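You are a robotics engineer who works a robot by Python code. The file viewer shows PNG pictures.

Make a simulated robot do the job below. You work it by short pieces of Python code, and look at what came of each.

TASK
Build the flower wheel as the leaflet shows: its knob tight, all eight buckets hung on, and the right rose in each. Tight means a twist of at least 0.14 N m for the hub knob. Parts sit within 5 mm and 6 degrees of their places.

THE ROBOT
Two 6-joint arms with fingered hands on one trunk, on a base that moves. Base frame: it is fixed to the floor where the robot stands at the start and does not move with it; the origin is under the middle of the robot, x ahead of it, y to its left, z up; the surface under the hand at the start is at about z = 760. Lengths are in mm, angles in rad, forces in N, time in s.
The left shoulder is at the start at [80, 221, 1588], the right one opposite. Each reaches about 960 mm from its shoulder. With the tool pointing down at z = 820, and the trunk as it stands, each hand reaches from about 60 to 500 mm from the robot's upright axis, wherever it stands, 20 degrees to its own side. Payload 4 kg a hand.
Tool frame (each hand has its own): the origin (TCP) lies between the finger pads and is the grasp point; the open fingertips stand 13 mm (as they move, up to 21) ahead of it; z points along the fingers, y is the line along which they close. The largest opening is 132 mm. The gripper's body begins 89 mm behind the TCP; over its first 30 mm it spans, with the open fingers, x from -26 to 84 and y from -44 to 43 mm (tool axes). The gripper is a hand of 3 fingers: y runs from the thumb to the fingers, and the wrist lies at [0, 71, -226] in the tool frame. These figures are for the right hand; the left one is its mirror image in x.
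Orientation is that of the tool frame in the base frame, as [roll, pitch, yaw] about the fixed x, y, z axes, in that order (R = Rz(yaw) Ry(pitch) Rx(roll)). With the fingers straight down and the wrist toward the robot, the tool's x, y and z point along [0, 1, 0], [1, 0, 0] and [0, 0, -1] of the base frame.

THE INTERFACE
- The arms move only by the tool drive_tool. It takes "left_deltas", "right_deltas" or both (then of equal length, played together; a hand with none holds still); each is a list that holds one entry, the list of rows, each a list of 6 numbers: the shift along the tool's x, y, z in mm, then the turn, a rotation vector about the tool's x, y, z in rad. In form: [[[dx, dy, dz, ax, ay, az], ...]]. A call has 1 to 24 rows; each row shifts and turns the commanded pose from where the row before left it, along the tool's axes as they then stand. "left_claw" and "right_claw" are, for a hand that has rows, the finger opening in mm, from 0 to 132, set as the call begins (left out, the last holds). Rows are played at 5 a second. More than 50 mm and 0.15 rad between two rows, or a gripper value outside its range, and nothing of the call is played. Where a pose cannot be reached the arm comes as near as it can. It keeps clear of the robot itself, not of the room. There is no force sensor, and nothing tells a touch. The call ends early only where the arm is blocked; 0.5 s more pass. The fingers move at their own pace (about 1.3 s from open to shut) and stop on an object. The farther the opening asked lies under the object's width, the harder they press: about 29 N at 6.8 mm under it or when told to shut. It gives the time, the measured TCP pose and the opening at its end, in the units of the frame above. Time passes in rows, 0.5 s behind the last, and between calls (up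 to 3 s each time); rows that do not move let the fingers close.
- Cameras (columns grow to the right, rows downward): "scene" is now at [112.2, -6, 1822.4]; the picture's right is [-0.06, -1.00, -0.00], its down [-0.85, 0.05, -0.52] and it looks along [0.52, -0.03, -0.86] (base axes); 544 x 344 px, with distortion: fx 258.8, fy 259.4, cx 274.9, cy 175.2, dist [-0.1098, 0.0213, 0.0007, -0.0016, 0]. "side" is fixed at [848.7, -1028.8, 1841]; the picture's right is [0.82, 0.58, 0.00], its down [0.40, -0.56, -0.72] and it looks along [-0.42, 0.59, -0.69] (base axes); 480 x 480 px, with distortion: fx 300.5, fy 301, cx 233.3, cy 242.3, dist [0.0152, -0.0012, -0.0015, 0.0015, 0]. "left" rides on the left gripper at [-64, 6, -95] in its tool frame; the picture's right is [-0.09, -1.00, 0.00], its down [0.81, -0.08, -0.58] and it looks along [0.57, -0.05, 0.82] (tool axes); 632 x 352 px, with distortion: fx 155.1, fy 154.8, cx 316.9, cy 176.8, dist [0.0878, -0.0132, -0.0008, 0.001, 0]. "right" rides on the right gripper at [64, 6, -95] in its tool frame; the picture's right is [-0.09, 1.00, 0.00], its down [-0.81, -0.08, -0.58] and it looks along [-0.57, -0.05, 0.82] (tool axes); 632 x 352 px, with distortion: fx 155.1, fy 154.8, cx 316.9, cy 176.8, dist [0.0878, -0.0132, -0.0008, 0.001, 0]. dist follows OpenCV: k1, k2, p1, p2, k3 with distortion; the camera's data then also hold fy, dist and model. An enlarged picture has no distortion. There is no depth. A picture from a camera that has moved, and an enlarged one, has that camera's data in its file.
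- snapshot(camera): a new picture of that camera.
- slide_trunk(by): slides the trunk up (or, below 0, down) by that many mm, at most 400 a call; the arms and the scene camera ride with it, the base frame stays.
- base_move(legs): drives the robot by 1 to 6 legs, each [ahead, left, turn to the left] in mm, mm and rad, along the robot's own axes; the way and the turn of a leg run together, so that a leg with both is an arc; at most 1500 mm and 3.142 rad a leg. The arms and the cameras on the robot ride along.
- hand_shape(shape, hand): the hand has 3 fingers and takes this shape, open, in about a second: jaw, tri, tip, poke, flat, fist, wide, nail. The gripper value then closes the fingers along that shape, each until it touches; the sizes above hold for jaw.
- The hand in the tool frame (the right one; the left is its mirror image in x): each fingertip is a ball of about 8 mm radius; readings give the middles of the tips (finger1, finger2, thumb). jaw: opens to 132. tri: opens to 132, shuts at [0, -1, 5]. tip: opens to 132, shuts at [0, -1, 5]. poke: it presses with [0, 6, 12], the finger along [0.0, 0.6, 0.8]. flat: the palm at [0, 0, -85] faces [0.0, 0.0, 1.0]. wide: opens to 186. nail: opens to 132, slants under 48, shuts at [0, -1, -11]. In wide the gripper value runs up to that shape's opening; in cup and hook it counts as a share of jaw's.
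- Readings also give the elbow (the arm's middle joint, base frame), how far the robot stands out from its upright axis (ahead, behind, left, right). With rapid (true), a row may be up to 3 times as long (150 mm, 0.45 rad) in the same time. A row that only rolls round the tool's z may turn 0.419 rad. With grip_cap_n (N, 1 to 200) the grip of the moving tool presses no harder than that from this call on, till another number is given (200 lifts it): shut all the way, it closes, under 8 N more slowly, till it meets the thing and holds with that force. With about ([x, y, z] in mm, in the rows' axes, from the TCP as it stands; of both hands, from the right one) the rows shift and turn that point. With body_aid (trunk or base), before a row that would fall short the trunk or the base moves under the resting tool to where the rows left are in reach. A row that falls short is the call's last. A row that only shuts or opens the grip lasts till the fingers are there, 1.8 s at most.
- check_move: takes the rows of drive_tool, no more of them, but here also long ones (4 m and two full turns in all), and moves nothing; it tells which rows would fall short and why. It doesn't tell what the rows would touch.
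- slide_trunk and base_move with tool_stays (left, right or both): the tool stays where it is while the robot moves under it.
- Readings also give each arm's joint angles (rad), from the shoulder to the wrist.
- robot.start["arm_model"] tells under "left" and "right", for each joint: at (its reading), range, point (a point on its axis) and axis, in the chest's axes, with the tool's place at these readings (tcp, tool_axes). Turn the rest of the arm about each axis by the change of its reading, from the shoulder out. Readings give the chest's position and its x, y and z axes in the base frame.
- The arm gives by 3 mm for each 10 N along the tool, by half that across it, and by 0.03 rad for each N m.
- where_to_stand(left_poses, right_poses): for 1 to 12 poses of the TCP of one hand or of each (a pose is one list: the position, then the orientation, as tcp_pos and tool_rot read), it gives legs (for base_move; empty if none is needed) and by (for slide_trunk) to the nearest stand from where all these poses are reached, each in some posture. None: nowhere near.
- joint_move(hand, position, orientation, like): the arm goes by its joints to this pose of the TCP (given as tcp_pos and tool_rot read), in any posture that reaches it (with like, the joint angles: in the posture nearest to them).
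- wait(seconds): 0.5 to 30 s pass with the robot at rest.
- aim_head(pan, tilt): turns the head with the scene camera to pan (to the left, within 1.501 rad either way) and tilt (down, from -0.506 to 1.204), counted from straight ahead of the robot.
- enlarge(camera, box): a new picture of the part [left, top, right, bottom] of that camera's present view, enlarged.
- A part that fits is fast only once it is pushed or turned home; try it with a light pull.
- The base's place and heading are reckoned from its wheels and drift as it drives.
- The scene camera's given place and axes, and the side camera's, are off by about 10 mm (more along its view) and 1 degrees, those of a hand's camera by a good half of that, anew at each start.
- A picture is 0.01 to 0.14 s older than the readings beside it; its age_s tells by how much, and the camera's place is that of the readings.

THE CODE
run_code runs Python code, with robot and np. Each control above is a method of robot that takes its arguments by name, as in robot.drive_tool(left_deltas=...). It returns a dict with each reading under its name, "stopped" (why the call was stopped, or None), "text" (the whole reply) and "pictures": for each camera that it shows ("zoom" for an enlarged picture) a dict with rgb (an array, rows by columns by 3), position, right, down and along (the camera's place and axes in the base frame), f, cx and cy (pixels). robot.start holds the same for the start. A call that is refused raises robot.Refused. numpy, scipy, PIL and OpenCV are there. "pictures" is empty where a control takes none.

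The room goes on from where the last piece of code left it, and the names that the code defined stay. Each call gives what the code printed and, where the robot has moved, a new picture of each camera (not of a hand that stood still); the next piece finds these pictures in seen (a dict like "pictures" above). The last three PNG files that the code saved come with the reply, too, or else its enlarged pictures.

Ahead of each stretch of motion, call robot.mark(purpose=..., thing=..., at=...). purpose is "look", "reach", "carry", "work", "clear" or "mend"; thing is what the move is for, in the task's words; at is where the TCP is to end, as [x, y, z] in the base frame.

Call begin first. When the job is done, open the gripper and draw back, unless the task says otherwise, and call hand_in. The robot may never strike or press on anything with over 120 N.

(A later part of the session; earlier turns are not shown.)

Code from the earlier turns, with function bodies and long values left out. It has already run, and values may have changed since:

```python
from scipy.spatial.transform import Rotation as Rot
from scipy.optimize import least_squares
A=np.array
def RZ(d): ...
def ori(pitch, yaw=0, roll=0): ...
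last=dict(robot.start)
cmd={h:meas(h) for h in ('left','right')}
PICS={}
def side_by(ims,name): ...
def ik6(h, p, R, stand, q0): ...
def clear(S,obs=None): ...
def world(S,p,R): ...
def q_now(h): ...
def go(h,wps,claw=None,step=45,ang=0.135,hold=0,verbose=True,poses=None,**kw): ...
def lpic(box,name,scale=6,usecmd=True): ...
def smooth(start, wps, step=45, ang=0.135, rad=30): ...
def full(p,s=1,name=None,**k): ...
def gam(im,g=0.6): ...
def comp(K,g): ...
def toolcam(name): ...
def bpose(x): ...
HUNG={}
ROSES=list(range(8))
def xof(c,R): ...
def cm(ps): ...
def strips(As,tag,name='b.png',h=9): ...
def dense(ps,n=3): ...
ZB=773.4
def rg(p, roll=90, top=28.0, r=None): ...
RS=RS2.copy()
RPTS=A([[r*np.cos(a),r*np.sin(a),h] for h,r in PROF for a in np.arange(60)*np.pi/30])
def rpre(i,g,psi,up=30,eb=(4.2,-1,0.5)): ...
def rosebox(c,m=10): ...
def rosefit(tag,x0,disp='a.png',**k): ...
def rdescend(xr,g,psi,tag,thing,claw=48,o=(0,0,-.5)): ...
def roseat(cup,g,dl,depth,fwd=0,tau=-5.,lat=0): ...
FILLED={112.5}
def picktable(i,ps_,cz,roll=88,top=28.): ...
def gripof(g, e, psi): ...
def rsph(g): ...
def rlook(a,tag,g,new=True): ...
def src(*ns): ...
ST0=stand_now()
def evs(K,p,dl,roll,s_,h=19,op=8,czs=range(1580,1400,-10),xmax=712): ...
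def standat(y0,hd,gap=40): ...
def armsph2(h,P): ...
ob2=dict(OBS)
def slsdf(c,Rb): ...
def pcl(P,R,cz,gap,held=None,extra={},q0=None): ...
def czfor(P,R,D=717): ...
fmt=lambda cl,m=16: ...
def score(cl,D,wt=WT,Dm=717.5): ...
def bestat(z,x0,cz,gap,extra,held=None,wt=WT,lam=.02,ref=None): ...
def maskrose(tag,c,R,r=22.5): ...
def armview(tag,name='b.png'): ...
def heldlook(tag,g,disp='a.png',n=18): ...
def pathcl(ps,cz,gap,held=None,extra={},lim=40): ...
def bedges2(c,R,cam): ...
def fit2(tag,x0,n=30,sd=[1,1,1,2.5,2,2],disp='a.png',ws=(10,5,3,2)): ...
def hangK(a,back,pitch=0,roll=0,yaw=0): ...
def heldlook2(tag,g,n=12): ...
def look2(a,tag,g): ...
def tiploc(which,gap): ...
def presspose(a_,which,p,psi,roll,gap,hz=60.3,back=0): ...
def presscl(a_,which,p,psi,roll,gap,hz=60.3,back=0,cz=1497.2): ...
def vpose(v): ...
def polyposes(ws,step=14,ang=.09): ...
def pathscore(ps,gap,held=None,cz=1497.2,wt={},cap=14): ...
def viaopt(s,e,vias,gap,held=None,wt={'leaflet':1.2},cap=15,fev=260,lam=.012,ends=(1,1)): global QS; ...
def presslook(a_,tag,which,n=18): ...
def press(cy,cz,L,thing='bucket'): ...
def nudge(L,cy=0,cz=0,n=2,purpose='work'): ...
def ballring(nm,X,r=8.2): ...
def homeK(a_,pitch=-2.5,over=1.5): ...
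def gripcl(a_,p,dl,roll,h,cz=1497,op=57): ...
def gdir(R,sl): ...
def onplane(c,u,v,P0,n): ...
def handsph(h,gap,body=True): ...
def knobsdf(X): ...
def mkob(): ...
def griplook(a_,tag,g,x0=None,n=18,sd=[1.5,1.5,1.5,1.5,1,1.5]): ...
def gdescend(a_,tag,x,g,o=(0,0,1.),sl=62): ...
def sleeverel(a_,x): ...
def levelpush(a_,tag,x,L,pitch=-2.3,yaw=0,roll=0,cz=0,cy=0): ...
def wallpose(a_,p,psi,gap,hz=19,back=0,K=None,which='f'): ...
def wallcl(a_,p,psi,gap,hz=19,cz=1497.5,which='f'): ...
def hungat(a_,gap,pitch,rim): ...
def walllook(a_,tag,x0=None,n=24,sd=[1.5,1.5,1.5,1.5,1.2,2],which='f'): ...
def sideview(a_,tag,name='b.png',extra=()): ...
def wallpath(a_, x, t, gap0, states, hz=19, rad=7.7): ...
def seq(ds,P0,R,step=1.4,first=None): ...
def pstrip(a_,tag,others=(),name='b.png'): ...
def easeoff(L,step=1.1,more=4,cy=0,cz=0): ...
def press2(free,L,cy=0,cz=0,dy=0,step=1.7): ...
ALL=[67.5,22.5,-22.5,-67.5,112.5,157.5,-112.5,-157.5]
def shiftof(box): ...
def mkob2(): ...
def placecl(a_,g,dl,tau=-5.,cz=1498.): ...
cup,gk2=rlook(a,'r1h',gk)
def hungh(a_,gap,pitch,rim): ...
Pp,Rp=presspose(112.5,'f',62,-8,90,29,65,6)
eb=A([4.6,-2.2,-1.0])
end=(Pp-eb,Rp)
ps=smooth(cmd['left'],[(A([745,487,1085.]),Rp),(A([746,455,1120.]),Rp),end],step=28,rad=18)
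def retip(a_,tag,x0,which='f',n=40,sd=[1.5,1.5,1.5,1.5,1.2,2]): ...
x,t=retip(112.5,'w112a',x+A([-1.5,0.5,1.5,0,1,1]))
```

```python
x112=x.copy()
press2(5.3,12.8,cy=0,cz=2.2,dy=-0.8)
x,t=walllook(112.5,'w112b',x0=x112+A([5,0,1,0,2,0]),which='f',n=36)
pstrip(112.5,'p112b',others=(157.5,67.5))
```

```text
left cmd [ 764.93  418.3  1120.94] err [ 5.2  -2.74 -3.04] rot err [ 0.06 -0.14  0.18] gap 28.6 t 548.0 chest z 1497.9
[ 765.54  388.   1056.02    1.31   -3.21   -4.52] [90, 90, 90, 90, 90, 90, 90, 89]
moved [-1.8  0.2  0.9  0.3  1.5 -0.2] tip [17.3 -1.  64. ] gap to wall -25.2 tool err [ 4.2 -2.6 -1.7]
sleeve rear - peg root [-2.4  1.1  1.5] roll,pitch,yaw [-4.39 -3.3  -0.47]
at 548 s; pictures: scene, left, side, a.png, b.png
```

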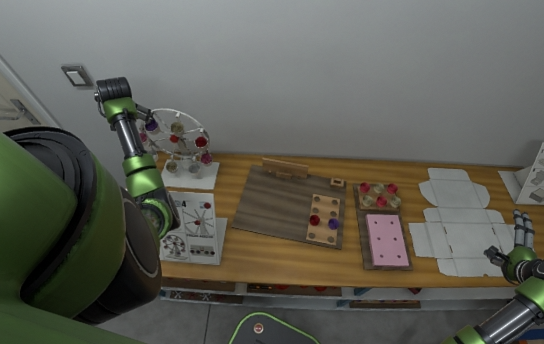

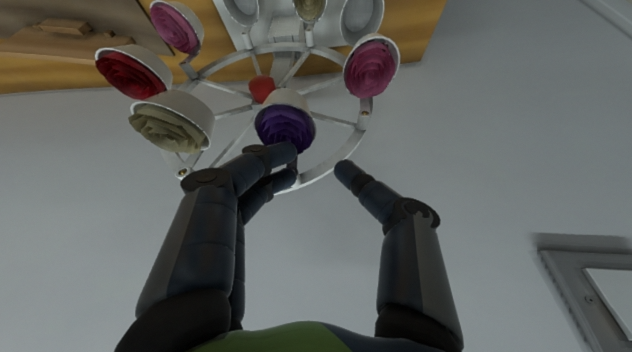

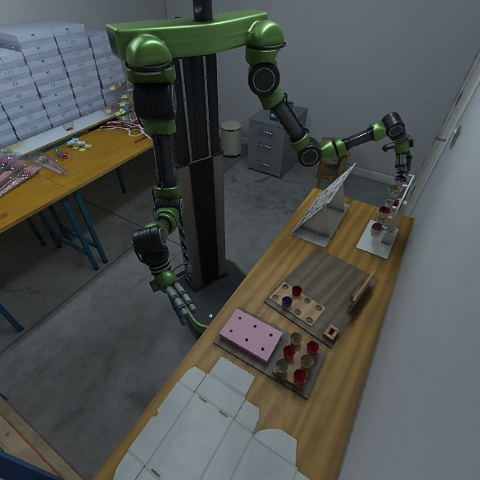

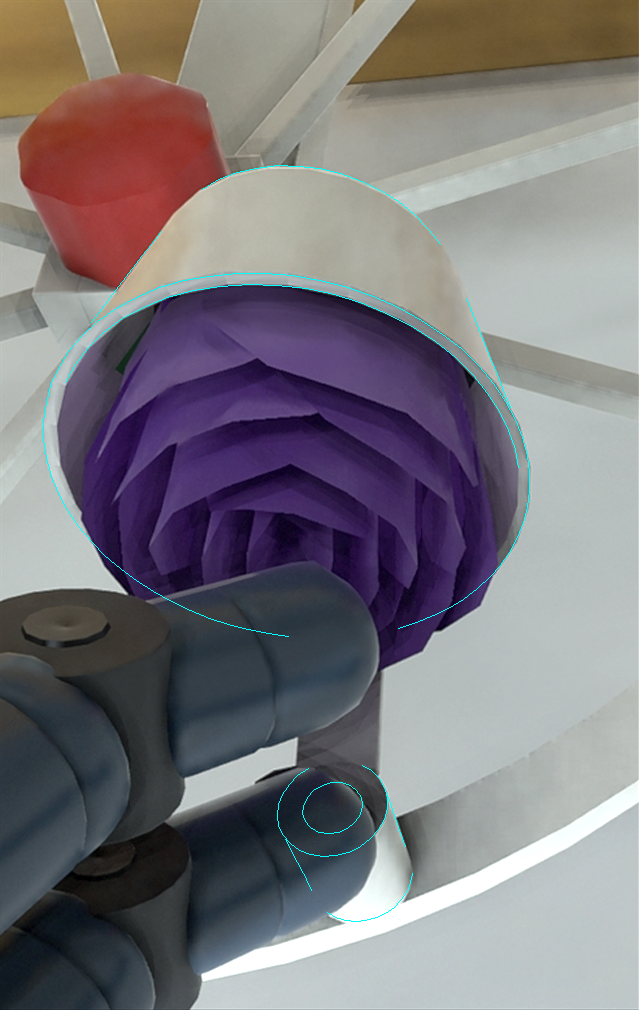

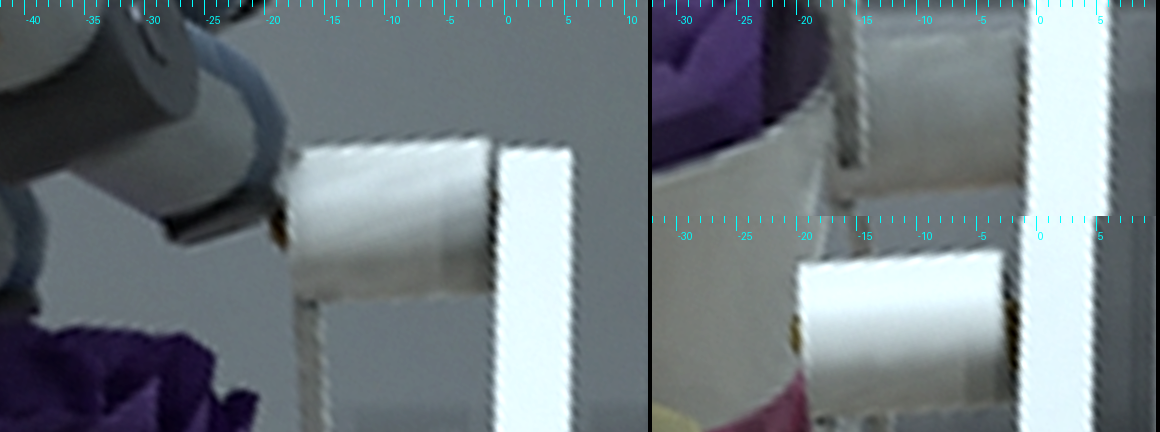

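```python
x112=x.copy()
nudge(-2.0,cy=-0.7,cz=-0.3,n=2,purpose='clear')
x,t=walllook(112.5,'w112c',x0=x112+A([-1.5,1,0,0,0,1.5]),which='f',n=36)
```

```text
left cmd [ 762.95  417.55 1120.64] err [ 5.67 -3.98 -2.24] rot err [ 0.06 -0.14  0.18] gap 28.5 t 549.1 chest z 1497.9
[ 766.12  390.15 1054.88    1.29   -4.89   -1.66] [91, 89, 89, 89, 89, 88, 88, 88]
moved [ 2.1  1.2 -1.1 -0.  -1.7  1.4] tip [17.2 -0.9 63.5] gap to wall -25.2 tool err [ 4.6 -2.9 -1.4]
sleeve rear - peg root [-3.4  0.6  1.6] roll,pitch,yaw [-1.48 -4.91 -0.44]
at 549 s; pictures: scene, side, a.png
```

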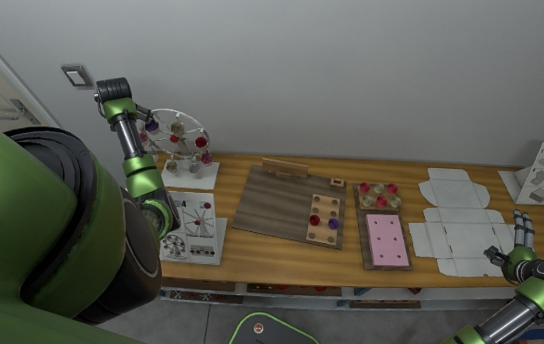

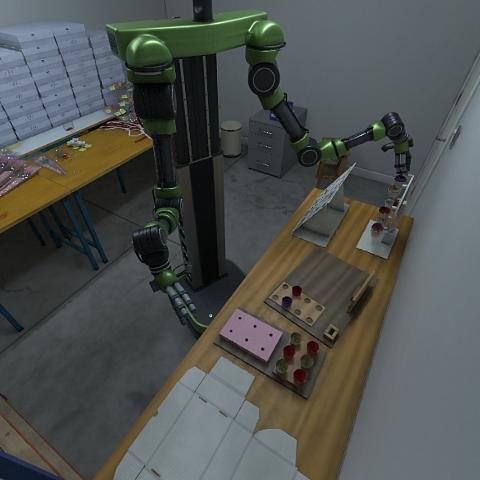

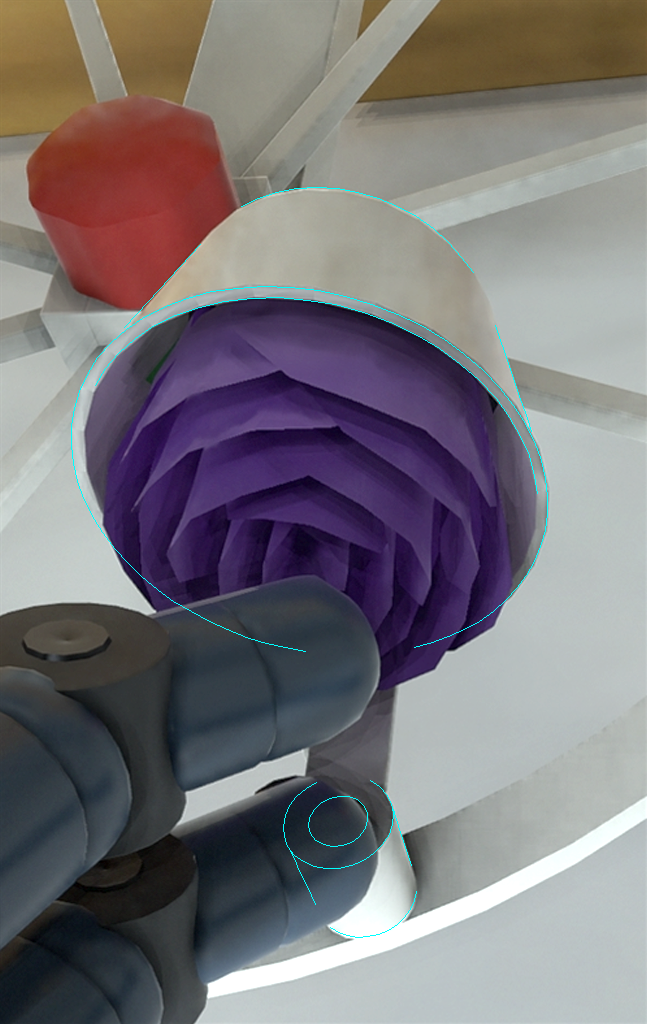

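```python
x112=x.copy()
easeoff(5.5,cy=-0.4,cz=-0.8)
x,t=walllook(112.5,'w112d',x0=x112+A([-2,0.5,0,0,-1.5,0.5]),which='f',n=36)
strips(ALL,'sB','b.png')
```

```text
left cmd [ 753.47  416.87 1119.84] err [ 5.74 -4.75 -1.74] rot err [ 0.06 -0.14  0.18] gap 28.5 t 551.0 chest z 1497.9
[ 763.69  389.58 1053.83    2.04   -5.93   -2.  ] [93, 93, 93, 92, 92, 91, 91, 91]
moved [-0.4 -1.1 -1.1  0.7  0.5 -0.8] tip [11.3 -2.4 65.2] gap to wall -31.2 tool err [ 4.3 -3.  -0.7]
sleeve rear - peg root [-6.9  0.9  1.2] roll,pitch,yaw [-1.76 -5.98  0.27]
at 551 s; pictures: scene, left, side, a.png, b.png
```

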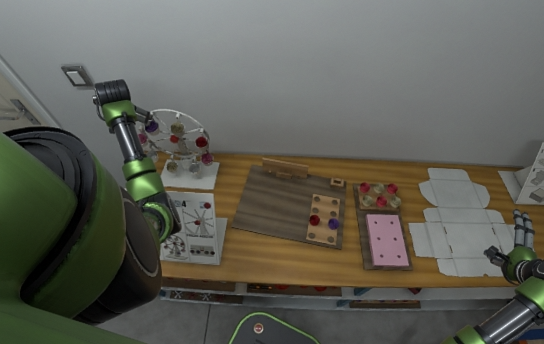

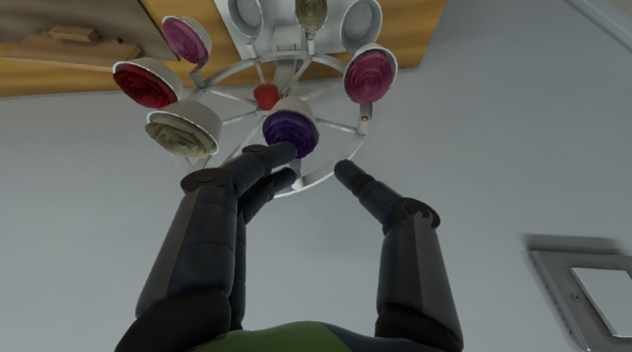

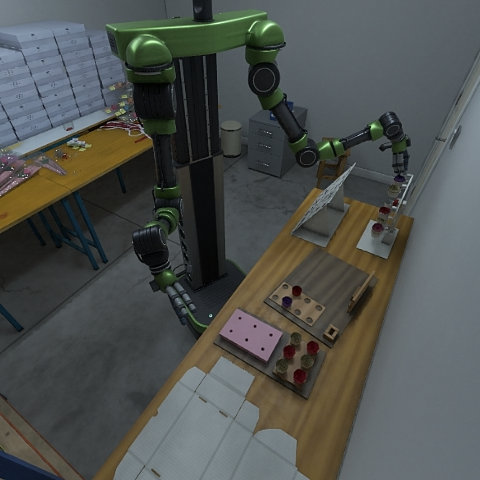

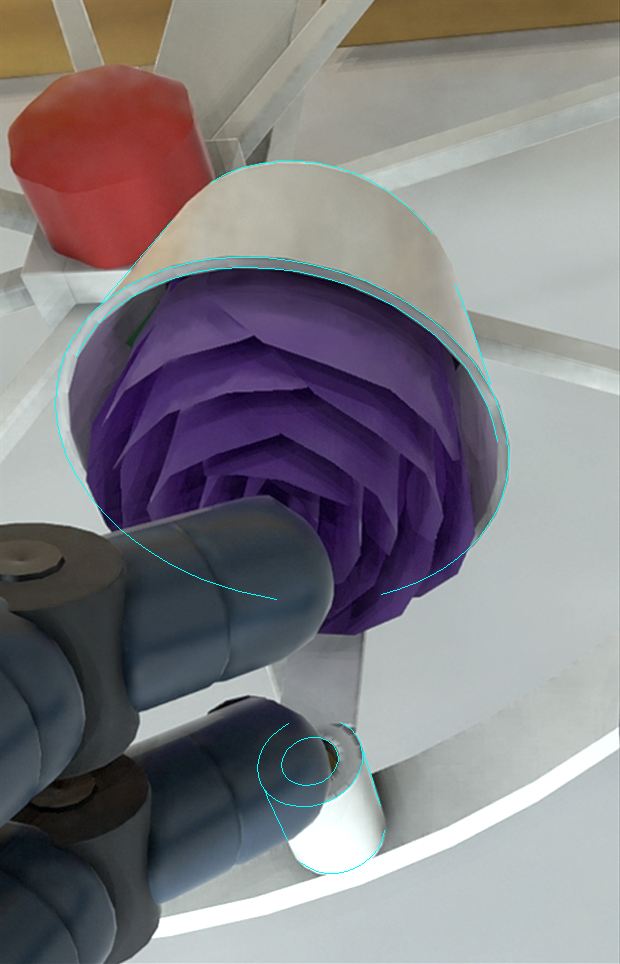

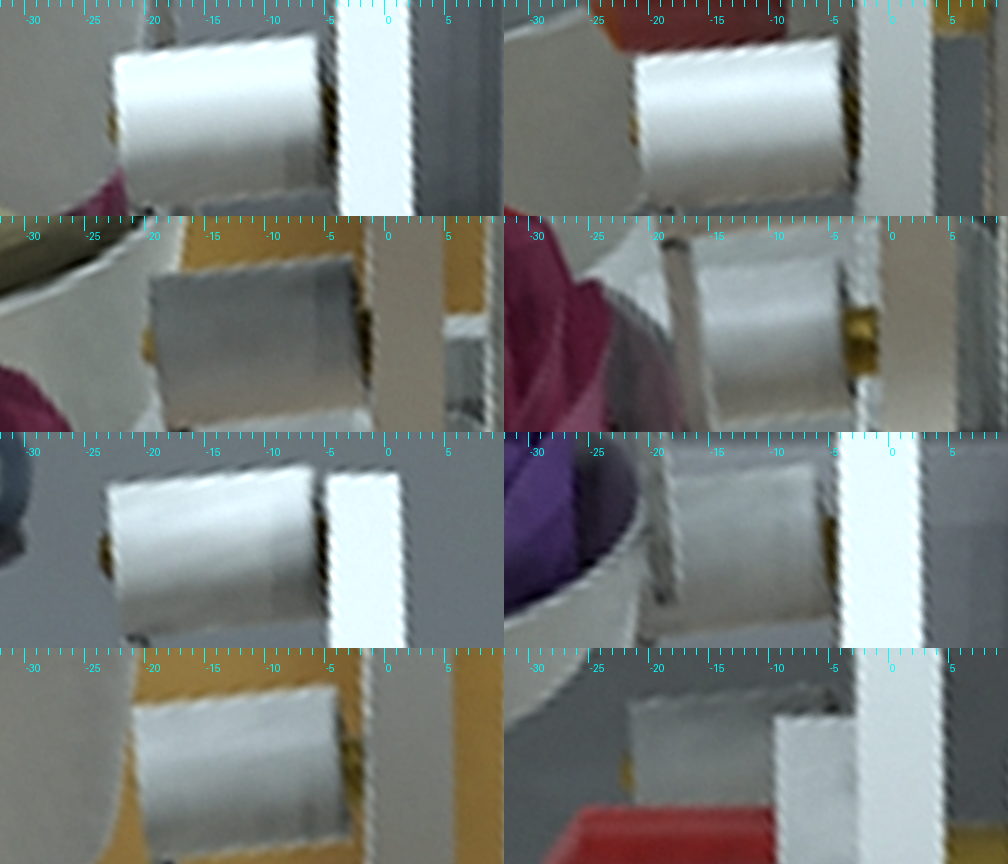

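```python
HUNG[112.5]=bpose(x);mkob2()
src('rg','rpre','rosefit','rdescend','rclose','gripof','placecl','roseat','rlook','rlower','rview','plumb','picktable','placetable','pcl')
print(ROSES,FILLED,{i:RS[i] for i in ROSES})
```

```text
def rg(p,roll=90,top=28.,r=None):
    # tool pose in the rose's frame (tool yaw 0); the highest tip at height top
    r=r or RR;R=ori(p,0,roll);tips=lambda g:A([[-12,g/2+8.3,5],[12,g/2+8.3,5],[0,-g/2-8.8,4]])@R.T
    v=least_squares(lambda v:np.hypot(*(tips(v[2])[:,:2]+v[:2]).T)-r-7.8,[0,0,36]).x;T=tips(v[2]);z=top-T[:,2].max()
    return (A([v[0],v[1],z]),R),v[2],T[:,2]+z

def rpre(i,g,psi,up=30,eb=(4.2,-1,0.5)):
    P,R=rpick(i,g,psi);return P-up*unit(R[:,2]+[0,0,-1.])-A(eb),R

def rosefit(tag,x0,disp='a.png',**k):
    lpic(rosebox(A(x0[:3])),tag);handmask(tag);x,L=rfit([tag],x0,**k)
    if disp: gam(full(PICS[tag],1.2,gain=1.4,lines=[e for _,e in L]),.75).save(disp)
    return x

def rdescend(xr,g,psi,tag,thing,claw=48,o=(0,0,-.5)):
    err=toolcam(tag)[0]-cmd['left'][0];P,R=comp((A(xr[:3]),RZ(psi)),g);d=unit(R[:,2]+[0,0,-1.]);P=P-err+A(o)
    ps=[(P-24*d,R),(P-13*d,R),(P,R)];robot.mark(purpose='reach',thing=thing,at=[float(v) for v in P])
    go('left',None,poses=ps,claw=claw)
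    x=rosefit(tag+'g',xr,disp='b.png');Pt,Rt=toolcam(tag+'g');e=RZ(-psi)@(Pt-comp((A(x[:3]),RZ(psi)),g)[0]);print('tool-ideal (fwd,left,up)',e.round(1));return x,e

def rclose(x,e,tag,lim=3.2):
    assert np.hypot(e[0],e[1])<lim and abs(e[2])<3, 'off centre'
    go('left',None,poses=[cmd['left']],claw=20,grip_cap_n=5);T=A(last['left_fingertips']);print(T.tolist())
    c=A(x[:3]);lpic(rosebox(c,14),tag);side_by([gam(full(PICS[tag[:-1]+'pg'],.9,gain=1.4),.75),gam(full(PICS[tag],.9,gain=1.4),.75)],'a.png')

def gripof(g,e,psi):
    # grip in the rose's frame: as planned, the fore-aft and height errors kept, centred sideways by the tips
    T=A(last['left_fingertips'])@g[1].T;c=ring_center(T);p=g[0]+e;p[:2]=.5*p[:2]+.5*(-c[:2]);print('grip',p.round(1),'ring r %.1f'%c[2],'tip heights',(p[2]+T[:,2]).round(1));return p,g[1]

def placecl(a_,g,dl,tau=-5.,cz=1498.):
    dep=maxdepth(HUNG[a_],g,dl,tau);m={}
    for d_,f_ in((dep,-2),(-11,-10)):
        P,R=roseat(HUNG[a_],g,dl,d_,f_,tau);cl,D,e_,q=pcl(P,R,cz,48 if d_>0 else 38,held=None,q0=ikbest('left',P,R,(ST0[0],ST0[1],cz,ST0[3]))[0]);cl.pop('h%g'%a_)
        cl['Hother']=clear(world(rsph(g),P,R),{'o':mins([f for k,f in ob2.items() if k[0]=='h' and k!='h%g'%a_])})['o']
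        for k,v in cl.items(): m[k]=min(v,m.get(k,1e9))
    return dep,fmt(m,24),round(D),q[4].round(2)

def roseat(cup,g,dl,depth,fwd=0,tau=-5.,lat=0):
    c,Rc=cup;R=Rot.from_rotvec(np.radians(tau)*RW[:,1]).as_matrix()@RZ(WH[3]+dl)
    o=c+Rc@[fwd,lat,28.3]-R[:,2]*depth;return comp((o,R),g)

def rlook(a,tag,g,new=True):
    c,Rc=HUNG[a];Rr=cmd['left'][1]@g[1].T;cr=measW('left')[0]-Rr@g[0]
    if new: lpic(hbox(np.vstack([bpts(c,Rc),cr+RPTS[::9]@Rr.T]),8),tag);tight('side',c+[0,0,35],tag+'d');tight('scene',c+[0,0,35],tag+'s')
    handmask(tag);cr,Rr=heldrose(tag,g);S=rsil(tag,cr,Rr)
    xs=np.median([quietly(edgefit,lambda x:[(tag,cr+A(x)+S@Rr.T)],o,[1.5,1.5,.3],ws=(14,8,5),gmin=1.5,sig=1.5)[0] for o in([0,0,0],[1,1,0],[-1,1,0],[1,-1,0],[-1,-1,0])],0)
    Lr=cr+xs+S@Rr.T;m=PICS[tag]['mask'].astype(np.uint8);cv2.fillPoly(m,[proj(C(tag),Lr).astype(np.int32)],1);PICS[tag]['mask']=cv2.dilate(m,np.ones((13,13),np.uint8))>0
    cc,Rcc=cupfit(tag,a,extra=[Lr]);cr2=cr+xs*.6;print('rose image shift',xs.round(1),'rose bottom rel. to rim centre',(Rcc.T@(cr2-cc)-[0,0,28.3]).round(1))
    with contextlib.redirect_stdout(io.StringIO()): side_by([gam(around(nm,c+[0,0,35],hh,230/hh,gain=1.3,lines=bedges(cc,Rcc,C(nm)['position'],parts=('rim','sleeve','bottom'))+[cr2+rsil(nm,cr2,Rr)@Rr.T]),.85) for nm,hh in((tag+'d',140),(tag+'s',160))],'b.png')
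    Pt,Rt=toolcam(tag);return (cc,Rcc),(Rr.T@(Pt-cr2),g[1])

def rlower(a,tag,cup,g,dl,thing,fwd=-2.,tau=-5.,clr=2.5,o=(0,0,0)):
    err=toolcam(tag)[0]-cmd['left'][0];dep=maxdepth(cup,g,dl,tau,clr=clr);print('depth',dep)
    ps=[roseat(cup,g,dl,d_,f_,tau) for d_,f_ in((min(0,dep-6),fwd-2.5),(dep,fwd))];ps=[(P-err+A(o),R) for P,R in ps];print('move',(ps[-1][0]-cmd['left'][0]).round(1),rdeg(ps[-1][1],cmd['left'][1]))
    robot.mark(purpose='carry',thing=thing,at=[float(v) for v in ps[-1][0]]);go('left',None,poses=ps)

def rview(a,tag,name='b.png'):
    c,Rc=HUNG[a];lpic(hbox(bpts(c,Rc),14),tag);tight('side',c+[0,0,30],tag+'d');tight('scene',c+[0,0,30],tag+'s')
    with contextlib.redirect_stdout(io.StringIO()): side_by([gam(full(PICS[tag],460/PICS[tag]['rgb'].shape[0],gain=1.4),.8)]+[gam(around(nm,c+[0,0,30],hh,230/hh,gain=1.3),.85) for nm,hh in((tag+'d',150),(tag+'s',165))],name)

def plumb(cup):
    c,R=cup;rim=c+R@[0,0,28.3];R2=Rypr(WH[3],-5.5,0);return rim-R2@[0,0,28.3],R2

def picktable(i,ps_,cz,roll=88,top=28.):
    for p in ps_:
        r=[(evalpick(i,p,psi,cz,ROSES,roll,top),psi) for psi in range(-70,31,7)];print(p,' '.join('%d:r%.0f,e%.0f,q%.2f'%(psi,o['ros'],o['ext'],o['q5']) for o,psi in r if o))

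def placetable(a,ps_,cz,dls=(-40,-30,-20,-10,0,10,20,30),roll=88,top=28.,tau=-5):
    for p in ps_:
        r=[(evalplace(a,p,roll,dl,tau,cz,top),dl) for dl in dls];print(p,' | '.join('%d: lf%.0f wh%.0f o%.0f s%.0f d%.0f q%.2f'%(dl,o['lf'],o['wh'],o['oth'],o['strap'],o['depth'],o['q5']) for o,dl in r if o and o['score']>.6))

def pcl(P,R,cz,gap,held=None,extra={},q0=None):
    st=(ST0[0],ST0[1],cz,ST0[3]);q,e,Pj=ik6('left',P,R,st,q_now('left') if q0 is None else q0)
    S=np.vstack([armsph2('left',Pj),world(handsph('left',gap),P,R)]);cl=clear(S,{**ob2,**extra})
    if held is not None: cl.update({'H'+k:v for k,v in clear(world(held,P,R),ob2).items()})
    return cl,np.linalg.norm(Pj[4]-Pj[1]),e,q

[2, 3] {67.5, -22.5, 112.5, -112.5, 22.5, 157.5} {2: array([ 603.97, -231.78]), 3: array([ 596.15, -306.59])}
at 551 s; pictures: none, as the robot has not moved
```

```python
gR,gg,hh_=rg(62,88,28.5);print(gR[0],gg,hh_)
picktable(2,[62],1497.2,88,28.5)
for dl in(-30,-22,-15,-8,0,8):
    print(dl,placecl(-157.5,gR,dl,-6.5))
print(xof(*HUNG[-157.5]))
PRE=rpre(2,gR,-49,30,eb=(0,0,0));print(PRE[0]);print(fmt(pcl(*PRE,1497.2,49)[0],30))
```

```text
[-2.14  0.76 26.83] 38.47046774212255 [17.24 28.5  22.84]
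62 -70:r26,e624,q-0.72 -63:r22,e624,q-0.81 -56:r19,e627,q-0.91 -49:r16,e630,q-1.02 -42:r14,e635,q-1.13 -35:r11,e642,q-1.23 -28:r7,e649,q-1.34 -21:r4,e658,q-1.43 -14:r3,e667,q-1.52 -7:r2,e677,q-1.60 0:r3,e688,q-1.67 7:r-1,e698,q-1.72 14:r-4,e709,q-1.76
-30 (np.float64(5.5), {'wheel': 21, 'h157.5': 9, 'Hother': 23}, 661, np.float64(-0.65))
-22 (np.float64(5.0), {'h157.5': 11, 'Hother': 23}, 653, np.float64(-0.65))
-15 (np.float64(5.0), {'h157.5': 12, 'Hother': 23}, 647, np.float64(-0.67))
-8 (np.float64(5.0), {'h157.5': 13, 'Hother': 23}, 644, np.float64(-0.72))
0 (np.float64(4.5), {'h157.5': 14, 'Hother': 23}, 641, np.float64(-0.79))
8 (np.float64(4.5), {'wheel': 23, 'h157.5': 13, 'Hother': 23}, 642, np.float64(-0.88))
[763.18 457.31 885.05   1.42  -6.65  -4.48]
[ 598.38 -224.19  829.34]
{'roses': 7}
at 551 s; pictures: none, as the robot has not moved
```

```python
eb=A([4.5,-2,0.3]);Pn,Rn=cmd['left'];S0=(Pn+eb,Rn)
wps=[(A([712,408,1126.]),ori(62,-9,90)),(A([690,250,1085.]),ori(62,-14,90)),(A([640,-20,970.]),ori(62,-32,89)),(PRE[0]+A([-6,14,36.]),PRE[1]),PRE]
ps=smooth(S0,wps,step=47,rad=45);print(len(ps))
print(pathcl(polyposes([S0]+ps,8,.06),1497.2,49,lim=60))
ps=[(P-eb,R) for P,R in ps];cm(ps)
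```

```text
17
({'leaflet': (23.4, 53), 'wheel': (22.6, 0), 'h22.5': (55.1, 35), 'h67.5': (27.0, 23), 'h112.5': (9.2, 0), 'board': (44.0, 99), 'roses': (6.6, 99)}, 606, np.float64(0.0), array([-1.38, -1.03]))
every row is in reach
left fingertips at the last pose, as now bent (base frame): [[577.0, -233.0, 818.0], [592.0, -249.0, 828.0], [618.0, -208.0, 824.0]]
at 551 s; pictures: scene, side
```

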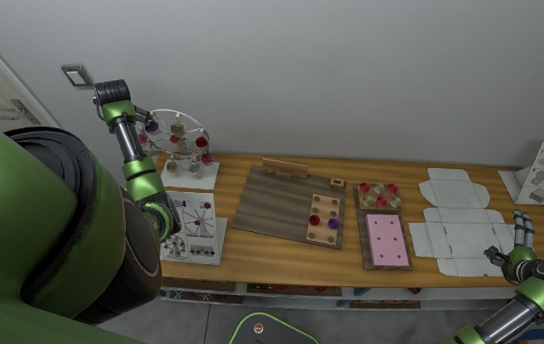

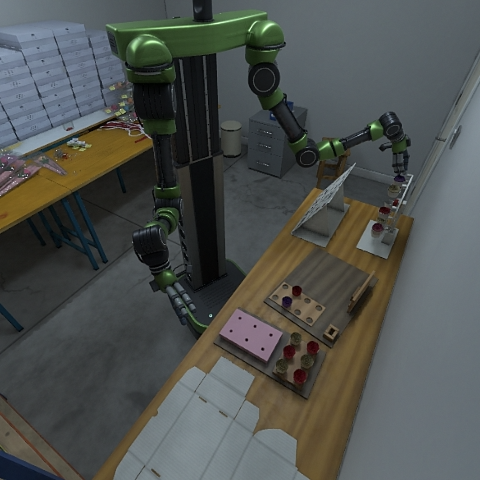

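```python
wps=[(A([712,408,1126.]),ori(62,-9,90)),(A([690,240,1092.]),ori(62,-14,90)),(A([648,-30,978.]),ori(62,-32,89)),(PRE[0]+A([-5,12,36.]),PRE[1]),PRE]
ps=smooth(S0,wps,step=47,rad=45)
print(len(ps),pathcl(polyposes([S0]+ps,8,.06),1497.2,49,lim=60))
ps=[(P-eb,R) for P,R in ps]
robot.mark(purpose='reach',thing='red rose',at=[float(v) for v in ps[-1][0]]);go('left',None,poses=ps,claw=49)
xr=rosefit('r2p',A([*RS[2],ZB,0,0]));print(xr)
```

```text
17 ({'leaflet': (35.4, 53), 'wheel': (22.7, 0), 'h22.5': (58.6, 35), 'h67.5': (28.0, 23), 'h112.5': (9.3, 0), 'board': (44.0, 99), 'roses': (6.6, 99)}, 606, np.float64(0.0), array([-1.4 , -1.03]))
left cmd [ 593.88 -222.19  829.04] err [ 0.97 -0.16 -2.74] rot err [ 0.23 -0.13 -0.07] gap 48.4 t 555.7 chest z 1496.9
rose [ 604.  -230.9  775.3    0.    -0. ] spread [0.3 0.6 0.5] med 1.04
[ 603.99 -230.95  775.3     0.     -0.  ]
at 556 s; pictures: scene, left, side, a.png
```

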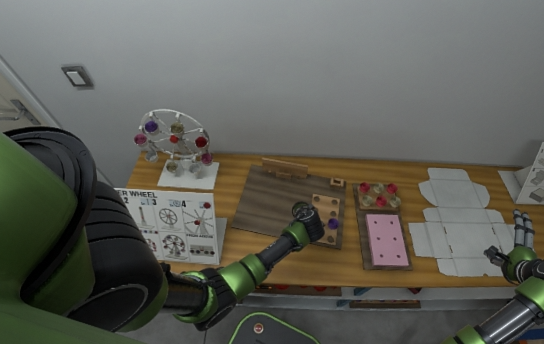

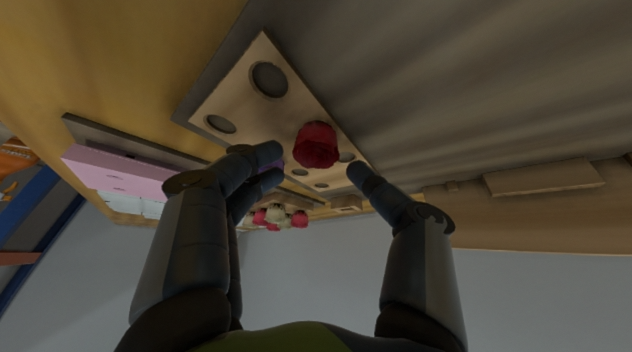

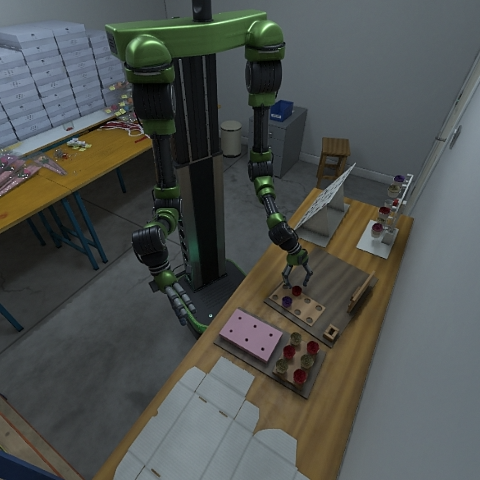

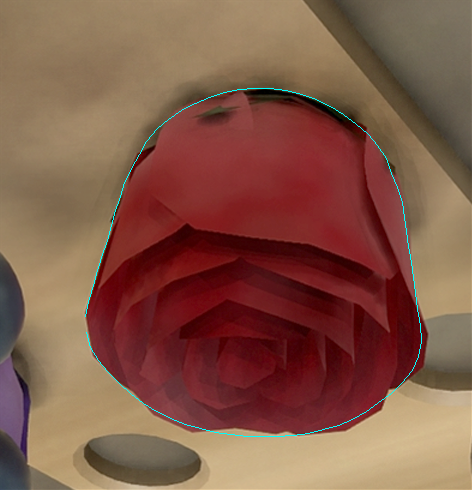

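```python
x,e=rdescend(xr,gR,-49,'r2p','red rose',claw=49,o=(-0.7,0.8,1.2))
```

```text
left cmd [ 600.65 -227.72  804.84] err [ 5.06 -2.38 -2.44] rot err [ 0.23 -0.13 -0.07] gap 48.4 t 556.8 chest z 1496.9
rose [ 603.3 -230.5  775.2    0.    -0. ] spread [1.2 0.4 0.1] med 0.97
tool-ideal (fwd,left,up) [2.5 0.8 1.4]
at 557 s; pictures: scene, left, side, b.png
```

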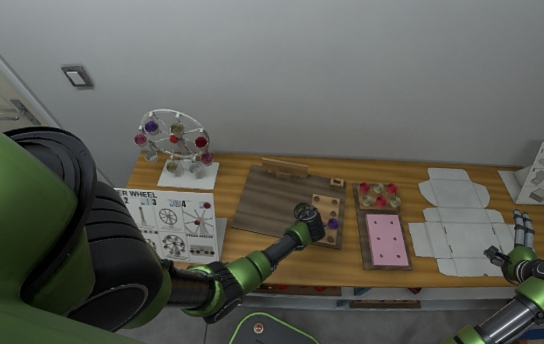

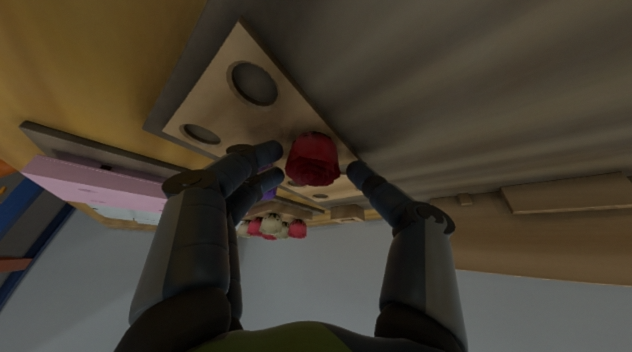

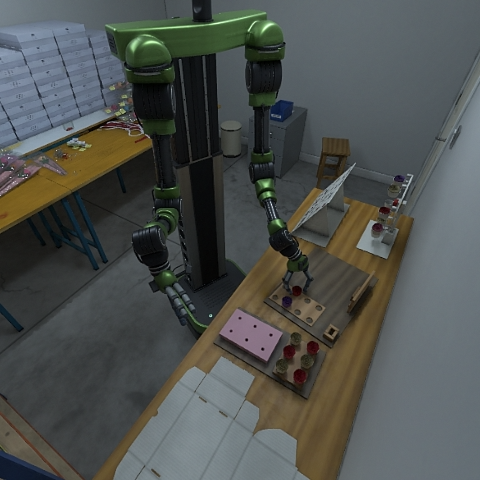

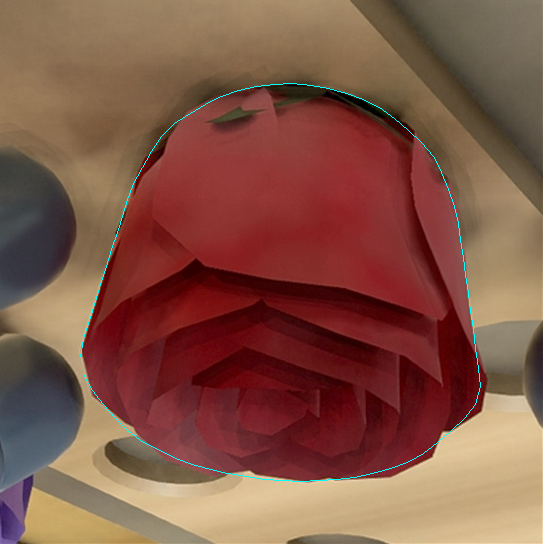

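```python
print(RPTS[:,2].max())
corr=RZ(-49)@A([-2.0,-0.5,-1.3]);P,R=cmd['left']
go('left',None,poses=[(P+corr,R),(P+corr,R)],claw=20,grip_cap_n=5);T=A(last['left_fingertips']);print(T.tolist())
lpic(rosebox(A(x[:3]),14),'r2c');side_by([gam(full(PICS['r2pg'],.9,gain=1.4),.75),gam(full(PICS['r2c'],.9,gain=1.4),.75)],'a.png')
Pt,Rt=toolcam('r2c');e=RZ(49)@(Pt-comp((A(x[:3]),RZ(-49)),gR)[0]);print(e.round(1))
gk=gripof(gR,e,-49);print(placecl(-157.5,gk,-12,-6.5))
```

```text
36.3
left cmd [ 598.96 -226.54  803.54] err [ 6.26 -1.76 -3.34] rot err [ 0.23 -0.13 -0.07] gap 37.3 t 557.7 chest z 1496.9
[[-12.2, 28.5, 5.4], [12.0, 26.4, 5.2], [0.2, -27.4, 4.0]]
[0.6 1.2 0.2]
grip [-0.6  1.6 27. ] ring r 28.6 tip heights [17.  28.5 23.1]
(np.float64(4.5), {'h157.5': 11, 'Hother': 23}, 647, np.float64(-0.69))
at 558 s; pictures: scene, left, side, a.png
```

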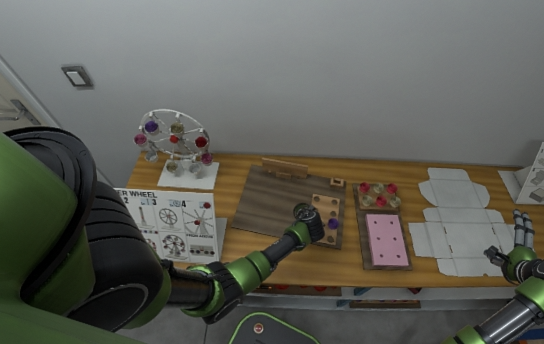

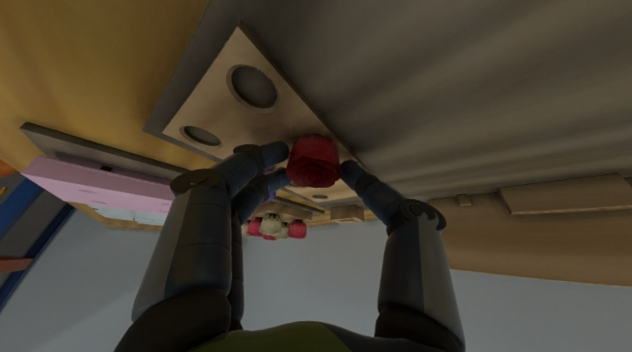

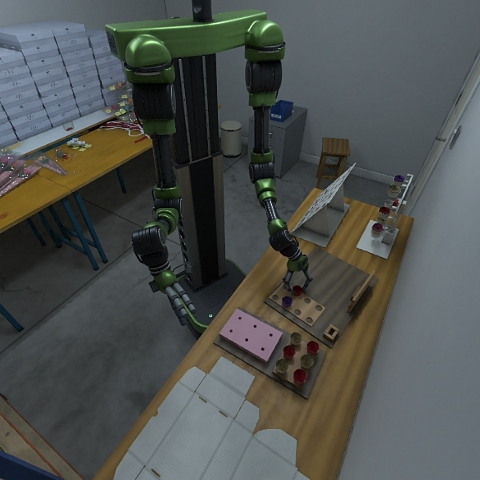

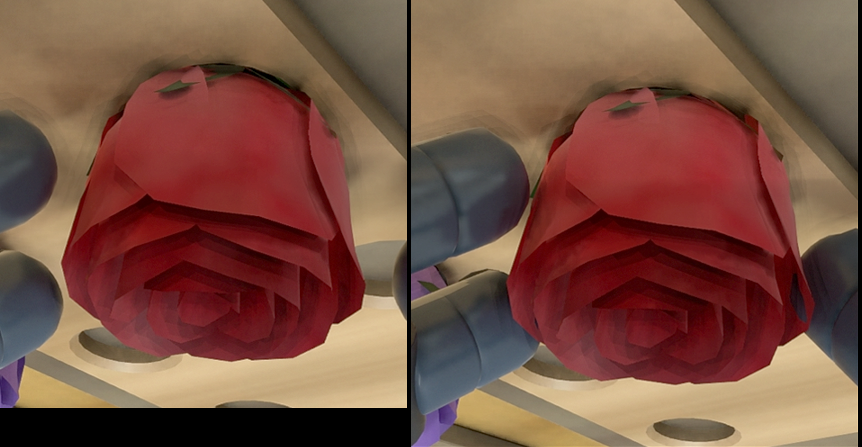

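```python
ROSES.remove(2);mkob2()
dl=-12;tau=-6.5
END=roseat(HUNG[-157.5],gk,dl,-11,-10,tau);print(END[0],np.degrees(Rot.from_matrix(END[1]).as_euler('xyz')))
def pp(R):
    f=lambda v:Rot.from_matrix(ori(*v).T@R).as_rotvec();return least_squares(f,[60,-10,90]).x.round(1)
print(pp(END[1]))
Pn,Rn=toolcam('r2c');S1=(Pn+[0,0,45],Rn);HR=rsph(gk)
ws=viaopt(S1,END,[[690,70,950,60,-22,88],[700,330,960,56,-10,88],[722,455,950,56,-10,88]],38,held=HR,fev=420)
```

```text
[745.37 460.72 949.64] [-179.73  -34.38   -8.76]
[55.6 -8.3 90.4]
[[692.0, 75.0, 947.0, 59.0, -24.0, 88.0], [700.0, 329.0, 959.0, 55.0, -12.0, 88.0], [727.0, 457.0, 957.0, 56.0, -11.0, 87.0]] ({'leaflet': (17.4, 42), 'h157.5': (15.3, 87), 'Hh-157.5': (9.1, 92), 'Hh157.5': (16.9, 90)}, 641, np.float64(0.0), array([-1.08, -0.72]))
at 558 s; pictures: none, as the robot has not moved
```

```python
Pc,Rc_=cmd['left'];e0=Pn-Pc;eb=A([5.3,-2.8,-0.8])
wr=[(Pn+[0,0,55],Rn)]+[vpose(v) for v in [[690,70,950,60,-24,88],[702,329,962,54,-11,89],[722,457,957,55,-9,90]]]+[END]
ps=[(Pn+[0,0,8],Rn),(Pn+[0,0,24],Rn)]+smooth((Pn+[0,0,24],Rn),wr,step=42,rad=30)
ps=ps[:-1]+[((ps[-2][0]+2.5*ps[-1][0])/3.5,ps[-1][1]),ps[-1]]
print(len(ps),pathcl(polyposes([ps[0]]+ps[1:],8,.06),1497.2,38,held=HR,lim=30))
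N=len(ps);pc=[(P-(e0+(eb-e0)*min(1,max(0,(i-1)/(N*.6)))),R) for i,(P,R) in enumerate(ps)]
print(np.round([p[0] for p in pc]).tolist());cm(pc[:24])
```

```text
22 ({'leaflet': (13.9, 53), 'h-157.5': (19.5, 110), 'h157.5': (14.8, 107), 'roses': (20.6, 0), 'Hwheel': (16.6, 110), 'Hh-157.5': (6.0, 110), 'Hh157.5': (19.4, 106), 'Hboard': (18.8, 0)}, 646, np.float64(0.0), array([-1.11, -0.69]))
[[599.0, -227.0, 812.0], [599.0, -227.0, 828.0], [603.0, -214.0, 858.0], [612.0, -180.0, 873.0], [623.0, -143.0, 884.0], [634.0, -106.0, 896.0], [644.0, -68.0, 907.0], [655.0, -31.0, 919.0], [666.0, 6.0, 931.0], [677.0, 44.0, 942.0], [684.0, 82.0, 950.0], [687.0, 122.0, 953.0], [689.0, 163.0, 955.0], [691.0, 203.0, 957.0], [693.0, 244.0, 959.0], [694.0, 284.0, 961.0], [697.0, 324.0, 962.0], [702.0, 364.0, 962.0], [708.0, 404.0, 960.0], [716.0, 442.0, 958.0], [733.0, 457.0, 953.0], [740.0, 464.0, 950.0]]
every row is in reach
left fingertips at the last pose, as now bent (base frame): [[732.0, 437.0, 937.0], [751.0, 436.0, 951.0], [749.0, 490.0, 945.0]]
at 558 s; pictures: scene, side
```

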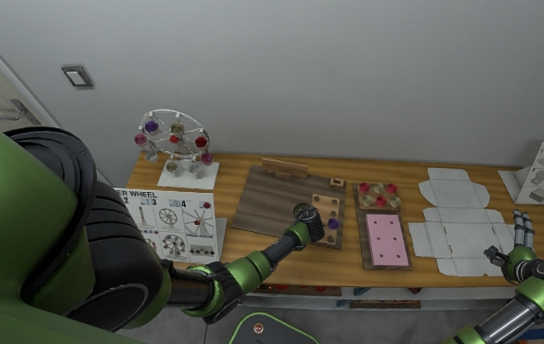

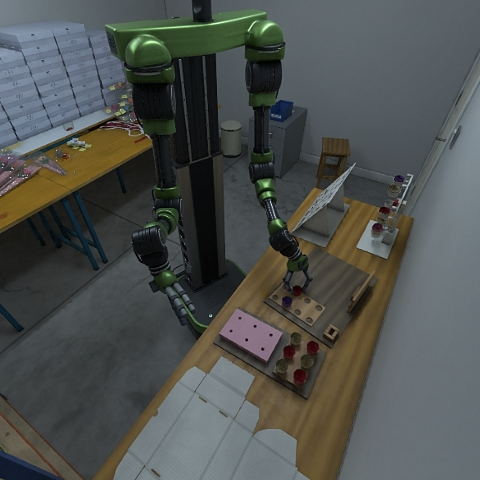

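```python
wr=[(Pn+[0,0,55],Rn)]+[vpose(v) for v in [[694,70,958,60,-24,88],[703,329,964,54,-11,89],[722,457,957,55,-9,90]]]+[END]
ps=[(Pn+[0,0,8],Rn),(Pn+[0,0,24],Rn)]+smooth((Pn+[0,0,24],Rn),wr,step=42,rad=30)
ps=ps[:-1]+[((ps[-2][0]+2.5*ps[-1][0])/3.5,ps[-1][1]),ps[-1]]
r=pathcl(polyposes([ps[0]]+ps[1:],8,.06),1497.2,38,held=HR,lim=30);print(len(ps),r)
assert r[0].get('leaflet',(99,))[0]>17
N=len(ps);pc=[(P-(e0+(eb-e0)*min(1,max(0,(i-1)/(N*.6)))),R) for i,(P,R) in enumerate(ps)]
robot.mark(purpose='carry',thing='red rose',at=[float(v) for v in pc[-1][0]]);go('left',None,poses=pc)
cup,gk2=rlook(-157.5,'r2a',gk);print(gk2[0])
```

```text
22 ({'leaflet': (14.1, 53), 'h-157.5': (19.5, 110), 'h157.5': (14.7, 107), 'roses': (20.6, 0), 'Hwheel': (16.6, 110), 'Hh-157.5': (6.0, 110), 'Hh157.5': (19.2, 106), 'Hboard': (18.8, 0)}, 646, np.float64(0.0), array([-1.13, -0.69]))
Traceback (most recent call last):
  File "code426", line 5, in <module>
    assert r[0].get('leaflet',(99,))[0]>17
           ^^^^^^^^^^^^^^^^^^^^^^^^^^^^^^^
AssertionError
at 558 s; pictures: none, as the robot has not moved
```

```python
pl=polyposes([ps[0]]+ps[1:],8,.06)
for i in range(40,len(pl),5):
    P,R=pl[i];q,e_,Pj=ik6('left',P,R,(ST0[0],ST0[1],1497.2,ST0[3]),q_now('left'))
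    a_=clear(armsph2('left',Pj),{'l':ob2['leaflet']})['l'];h_=clear(world(handsph('left',38),P,R),{'l':ob2['leaflet']})['l']
    cl=pcl(P,R,1497.2,38,held=HR)[0];print(i,P.round(0),pp(R),round(a_),round(h_),fmt(cl,40))
```

```text
40 [672.  -3. 933.] [ 60.5 -29.9  88.3] 118 63 {}
45 [681.  27. 944.] [ 60.3 -27.4  88.2] 106 40 {}
50 [690.  63. 953.] [ 59.9 -24.8  88.1] 94 19 {'leaflet': 19}
55 [694.  98. 958.] [ 59.3 -22.5  88.3] 84 15 {'leaflet': 15}
60 [696. 131. 959.] [ 58.6 -20.7  88.5] 77 17 {'leaflet': 17}
65 [697. 165. 960.] [ 57.8 -18.9  88.7] 75 19 {'leaflet': 19, 'h22.5': 39}
70 [698. 199. 961.] [ 57.  -17.2  88.8] 74 20 {'leaflet': 20, 'h22.5': 39, 'Hh-22.5': 37, 'Hh22.5': 38}
75 [700. 233. 962.] [ 56.2 -15.6  88.9] 73 22 {'leaflet': 22, 'Hh-22.5': 34, 'Hh22.5': 34}
80 [701. 267. 963.] [ 55.5 -13.9  89. ] 72 24 {'leaflet': 24, 'h22.5': 39}
85 [702. 301. 963.] [ 54.7 -12.4  89. ] 71 27 {'leaflet': 27}
90 [705. 334. 963.] [ 54.3 -11.2  89.1] 70 31 {'leaflet': 31}
95 [709. 368. 962.] [ 54.3 -10.4  89.3] 69 37 {'leaflet': 37}
100 [714. 401. 960.] [54.6 -9.9 89.6] 69 44 {'h157.5': 26, 'Hh-157.5': 39}
105 [722. 439. 957.] [54.9 -9.2 89.9] 69 55 {'h-157.5': 36, 'h157.5': 17, 'Hh-157.5': 19, 'Hh157.5': 20}
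110 [745. 461. 950.] [55.6 -8.3 90.4] 70 81 {'wheel': 32, 'h-157.5': 20, 'h157.5': 17, 'Hwheel': 17, 'Hh-157.5': 6, 'Hh157.5': 23}
at 558 s; pictures: none, as the robot has not moved
```

```python
best=None
for p_ in(52,56,60,64):
  for psi_ in(-24,-16,-8):
    wr=[(Pn+[0,0,55],Rn)]+[vpose(v) for v in [[698,70,956,p_,psi_,88],[704,329,962,55,-9,89],[722,457,957,55,-9,90]]]+[END]
    ps_=[(Pn+[0,0,8],Rn),(Pn+[0,0,24],Rn)]+smooth((Pn+[0,0,24],Rn),wr,step=42,rad=30)
    ps_=ps_[:-1]+[((ps_[-2][0]+2.5*ps_[-1][0])/3.5,ps_[-1][1]),ps_[-1]]
    r=pathcl(polyposes([ps_[0]]+ps_[1:],10,.06),1497.2,38,held=HR,lim=50);lf=r[0].get('leaflet',(99,))[0];print(p_,psi_,lf,end=' | ')
    if best is None or lf>best[0]: best=(lf,ps_,r)
ps=best[1];print('\n',len(ps),best[2]);assert best[0]>17
N=len(ps);pc=[(P-(e0+(eb-e0)*min(1,max(0,(i-1)/(N*.6)))),R) for i,(P,R) in enumerate(ps)]
assert 'every row' in cm(pc[:24])
robot.mark(purpose='carry',thing='red rose',at=[float(v) for v in pc[-1][0]]);go('left',None,poses=pc)
cup,gk2=rlook(-157.5,'r2a',gk);print(gk2[0])
```

```text
52 -24 20.0 | 52 -16 16.6 | 52 -8 15.1 | 56 -24 18.5 | 56 -16 15.4 | 56 -8 14.0 | 60 -24 18.2 | 60 -16 15.0 | 60 -8 13.8 | 64 -24 19.9 | 64 -16 16.6 | 64 -8 15.4 | 
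 22 ({'leaflet': (20.0, 44), 'wheel': (31.9, 91), 'h-22.5': (39.8, 57), 'h-157.5': (19.5, 91), 'h22.5': (36.3, 65), 'h157.5': (14.7, 89), 'h112.5': (47.0, 91), 'board': (32.7, 0), 'roses': (20.6, 0), 'Hwheel': (16.6, 91), 'Hknob': (49.7, 78), 'Hh-22.5': (30.1, 61), 'Hh-157.5': (6.0, 91), 'Hh22.5': (32.8, 62), 'Hh157.5': (19.4, 88), 'Hboard': (18.8, 0), 'Hroses': (34.9, 1)}, 646, np.float64(0.0), array([-1.08, -0.69]))
every row is in reach
left fingertips at the last pose, as now bent (base frame): [[731.0, 437.0, 937.0], [751.0, 436.0, 951.0], [748.0, 490.0, 945.0]]
left cmd [740.07 463.52 950.44] err [ 8.48 -4.25 -2.94] rot err [ 0.1   0.05 -0.07] gap 36.5 t 563.3 chest z 1497.6
cup - nominal [(36, [2.3, 2.6, -3.3]), (32, [0.2, 2.8, -1.2]), (31, [0.0, 2.8, -1.0]), (27, [-0.6, 2.7, -0.3])]
rose image shift [-0.5  1.5 -0.2] rose bottom rel. to rim centre [-12.1  -0.2  12.8]
[-0.05  0.76 27.09]
at 563 s; pictures: scene, left, side, a.png, b.png
```

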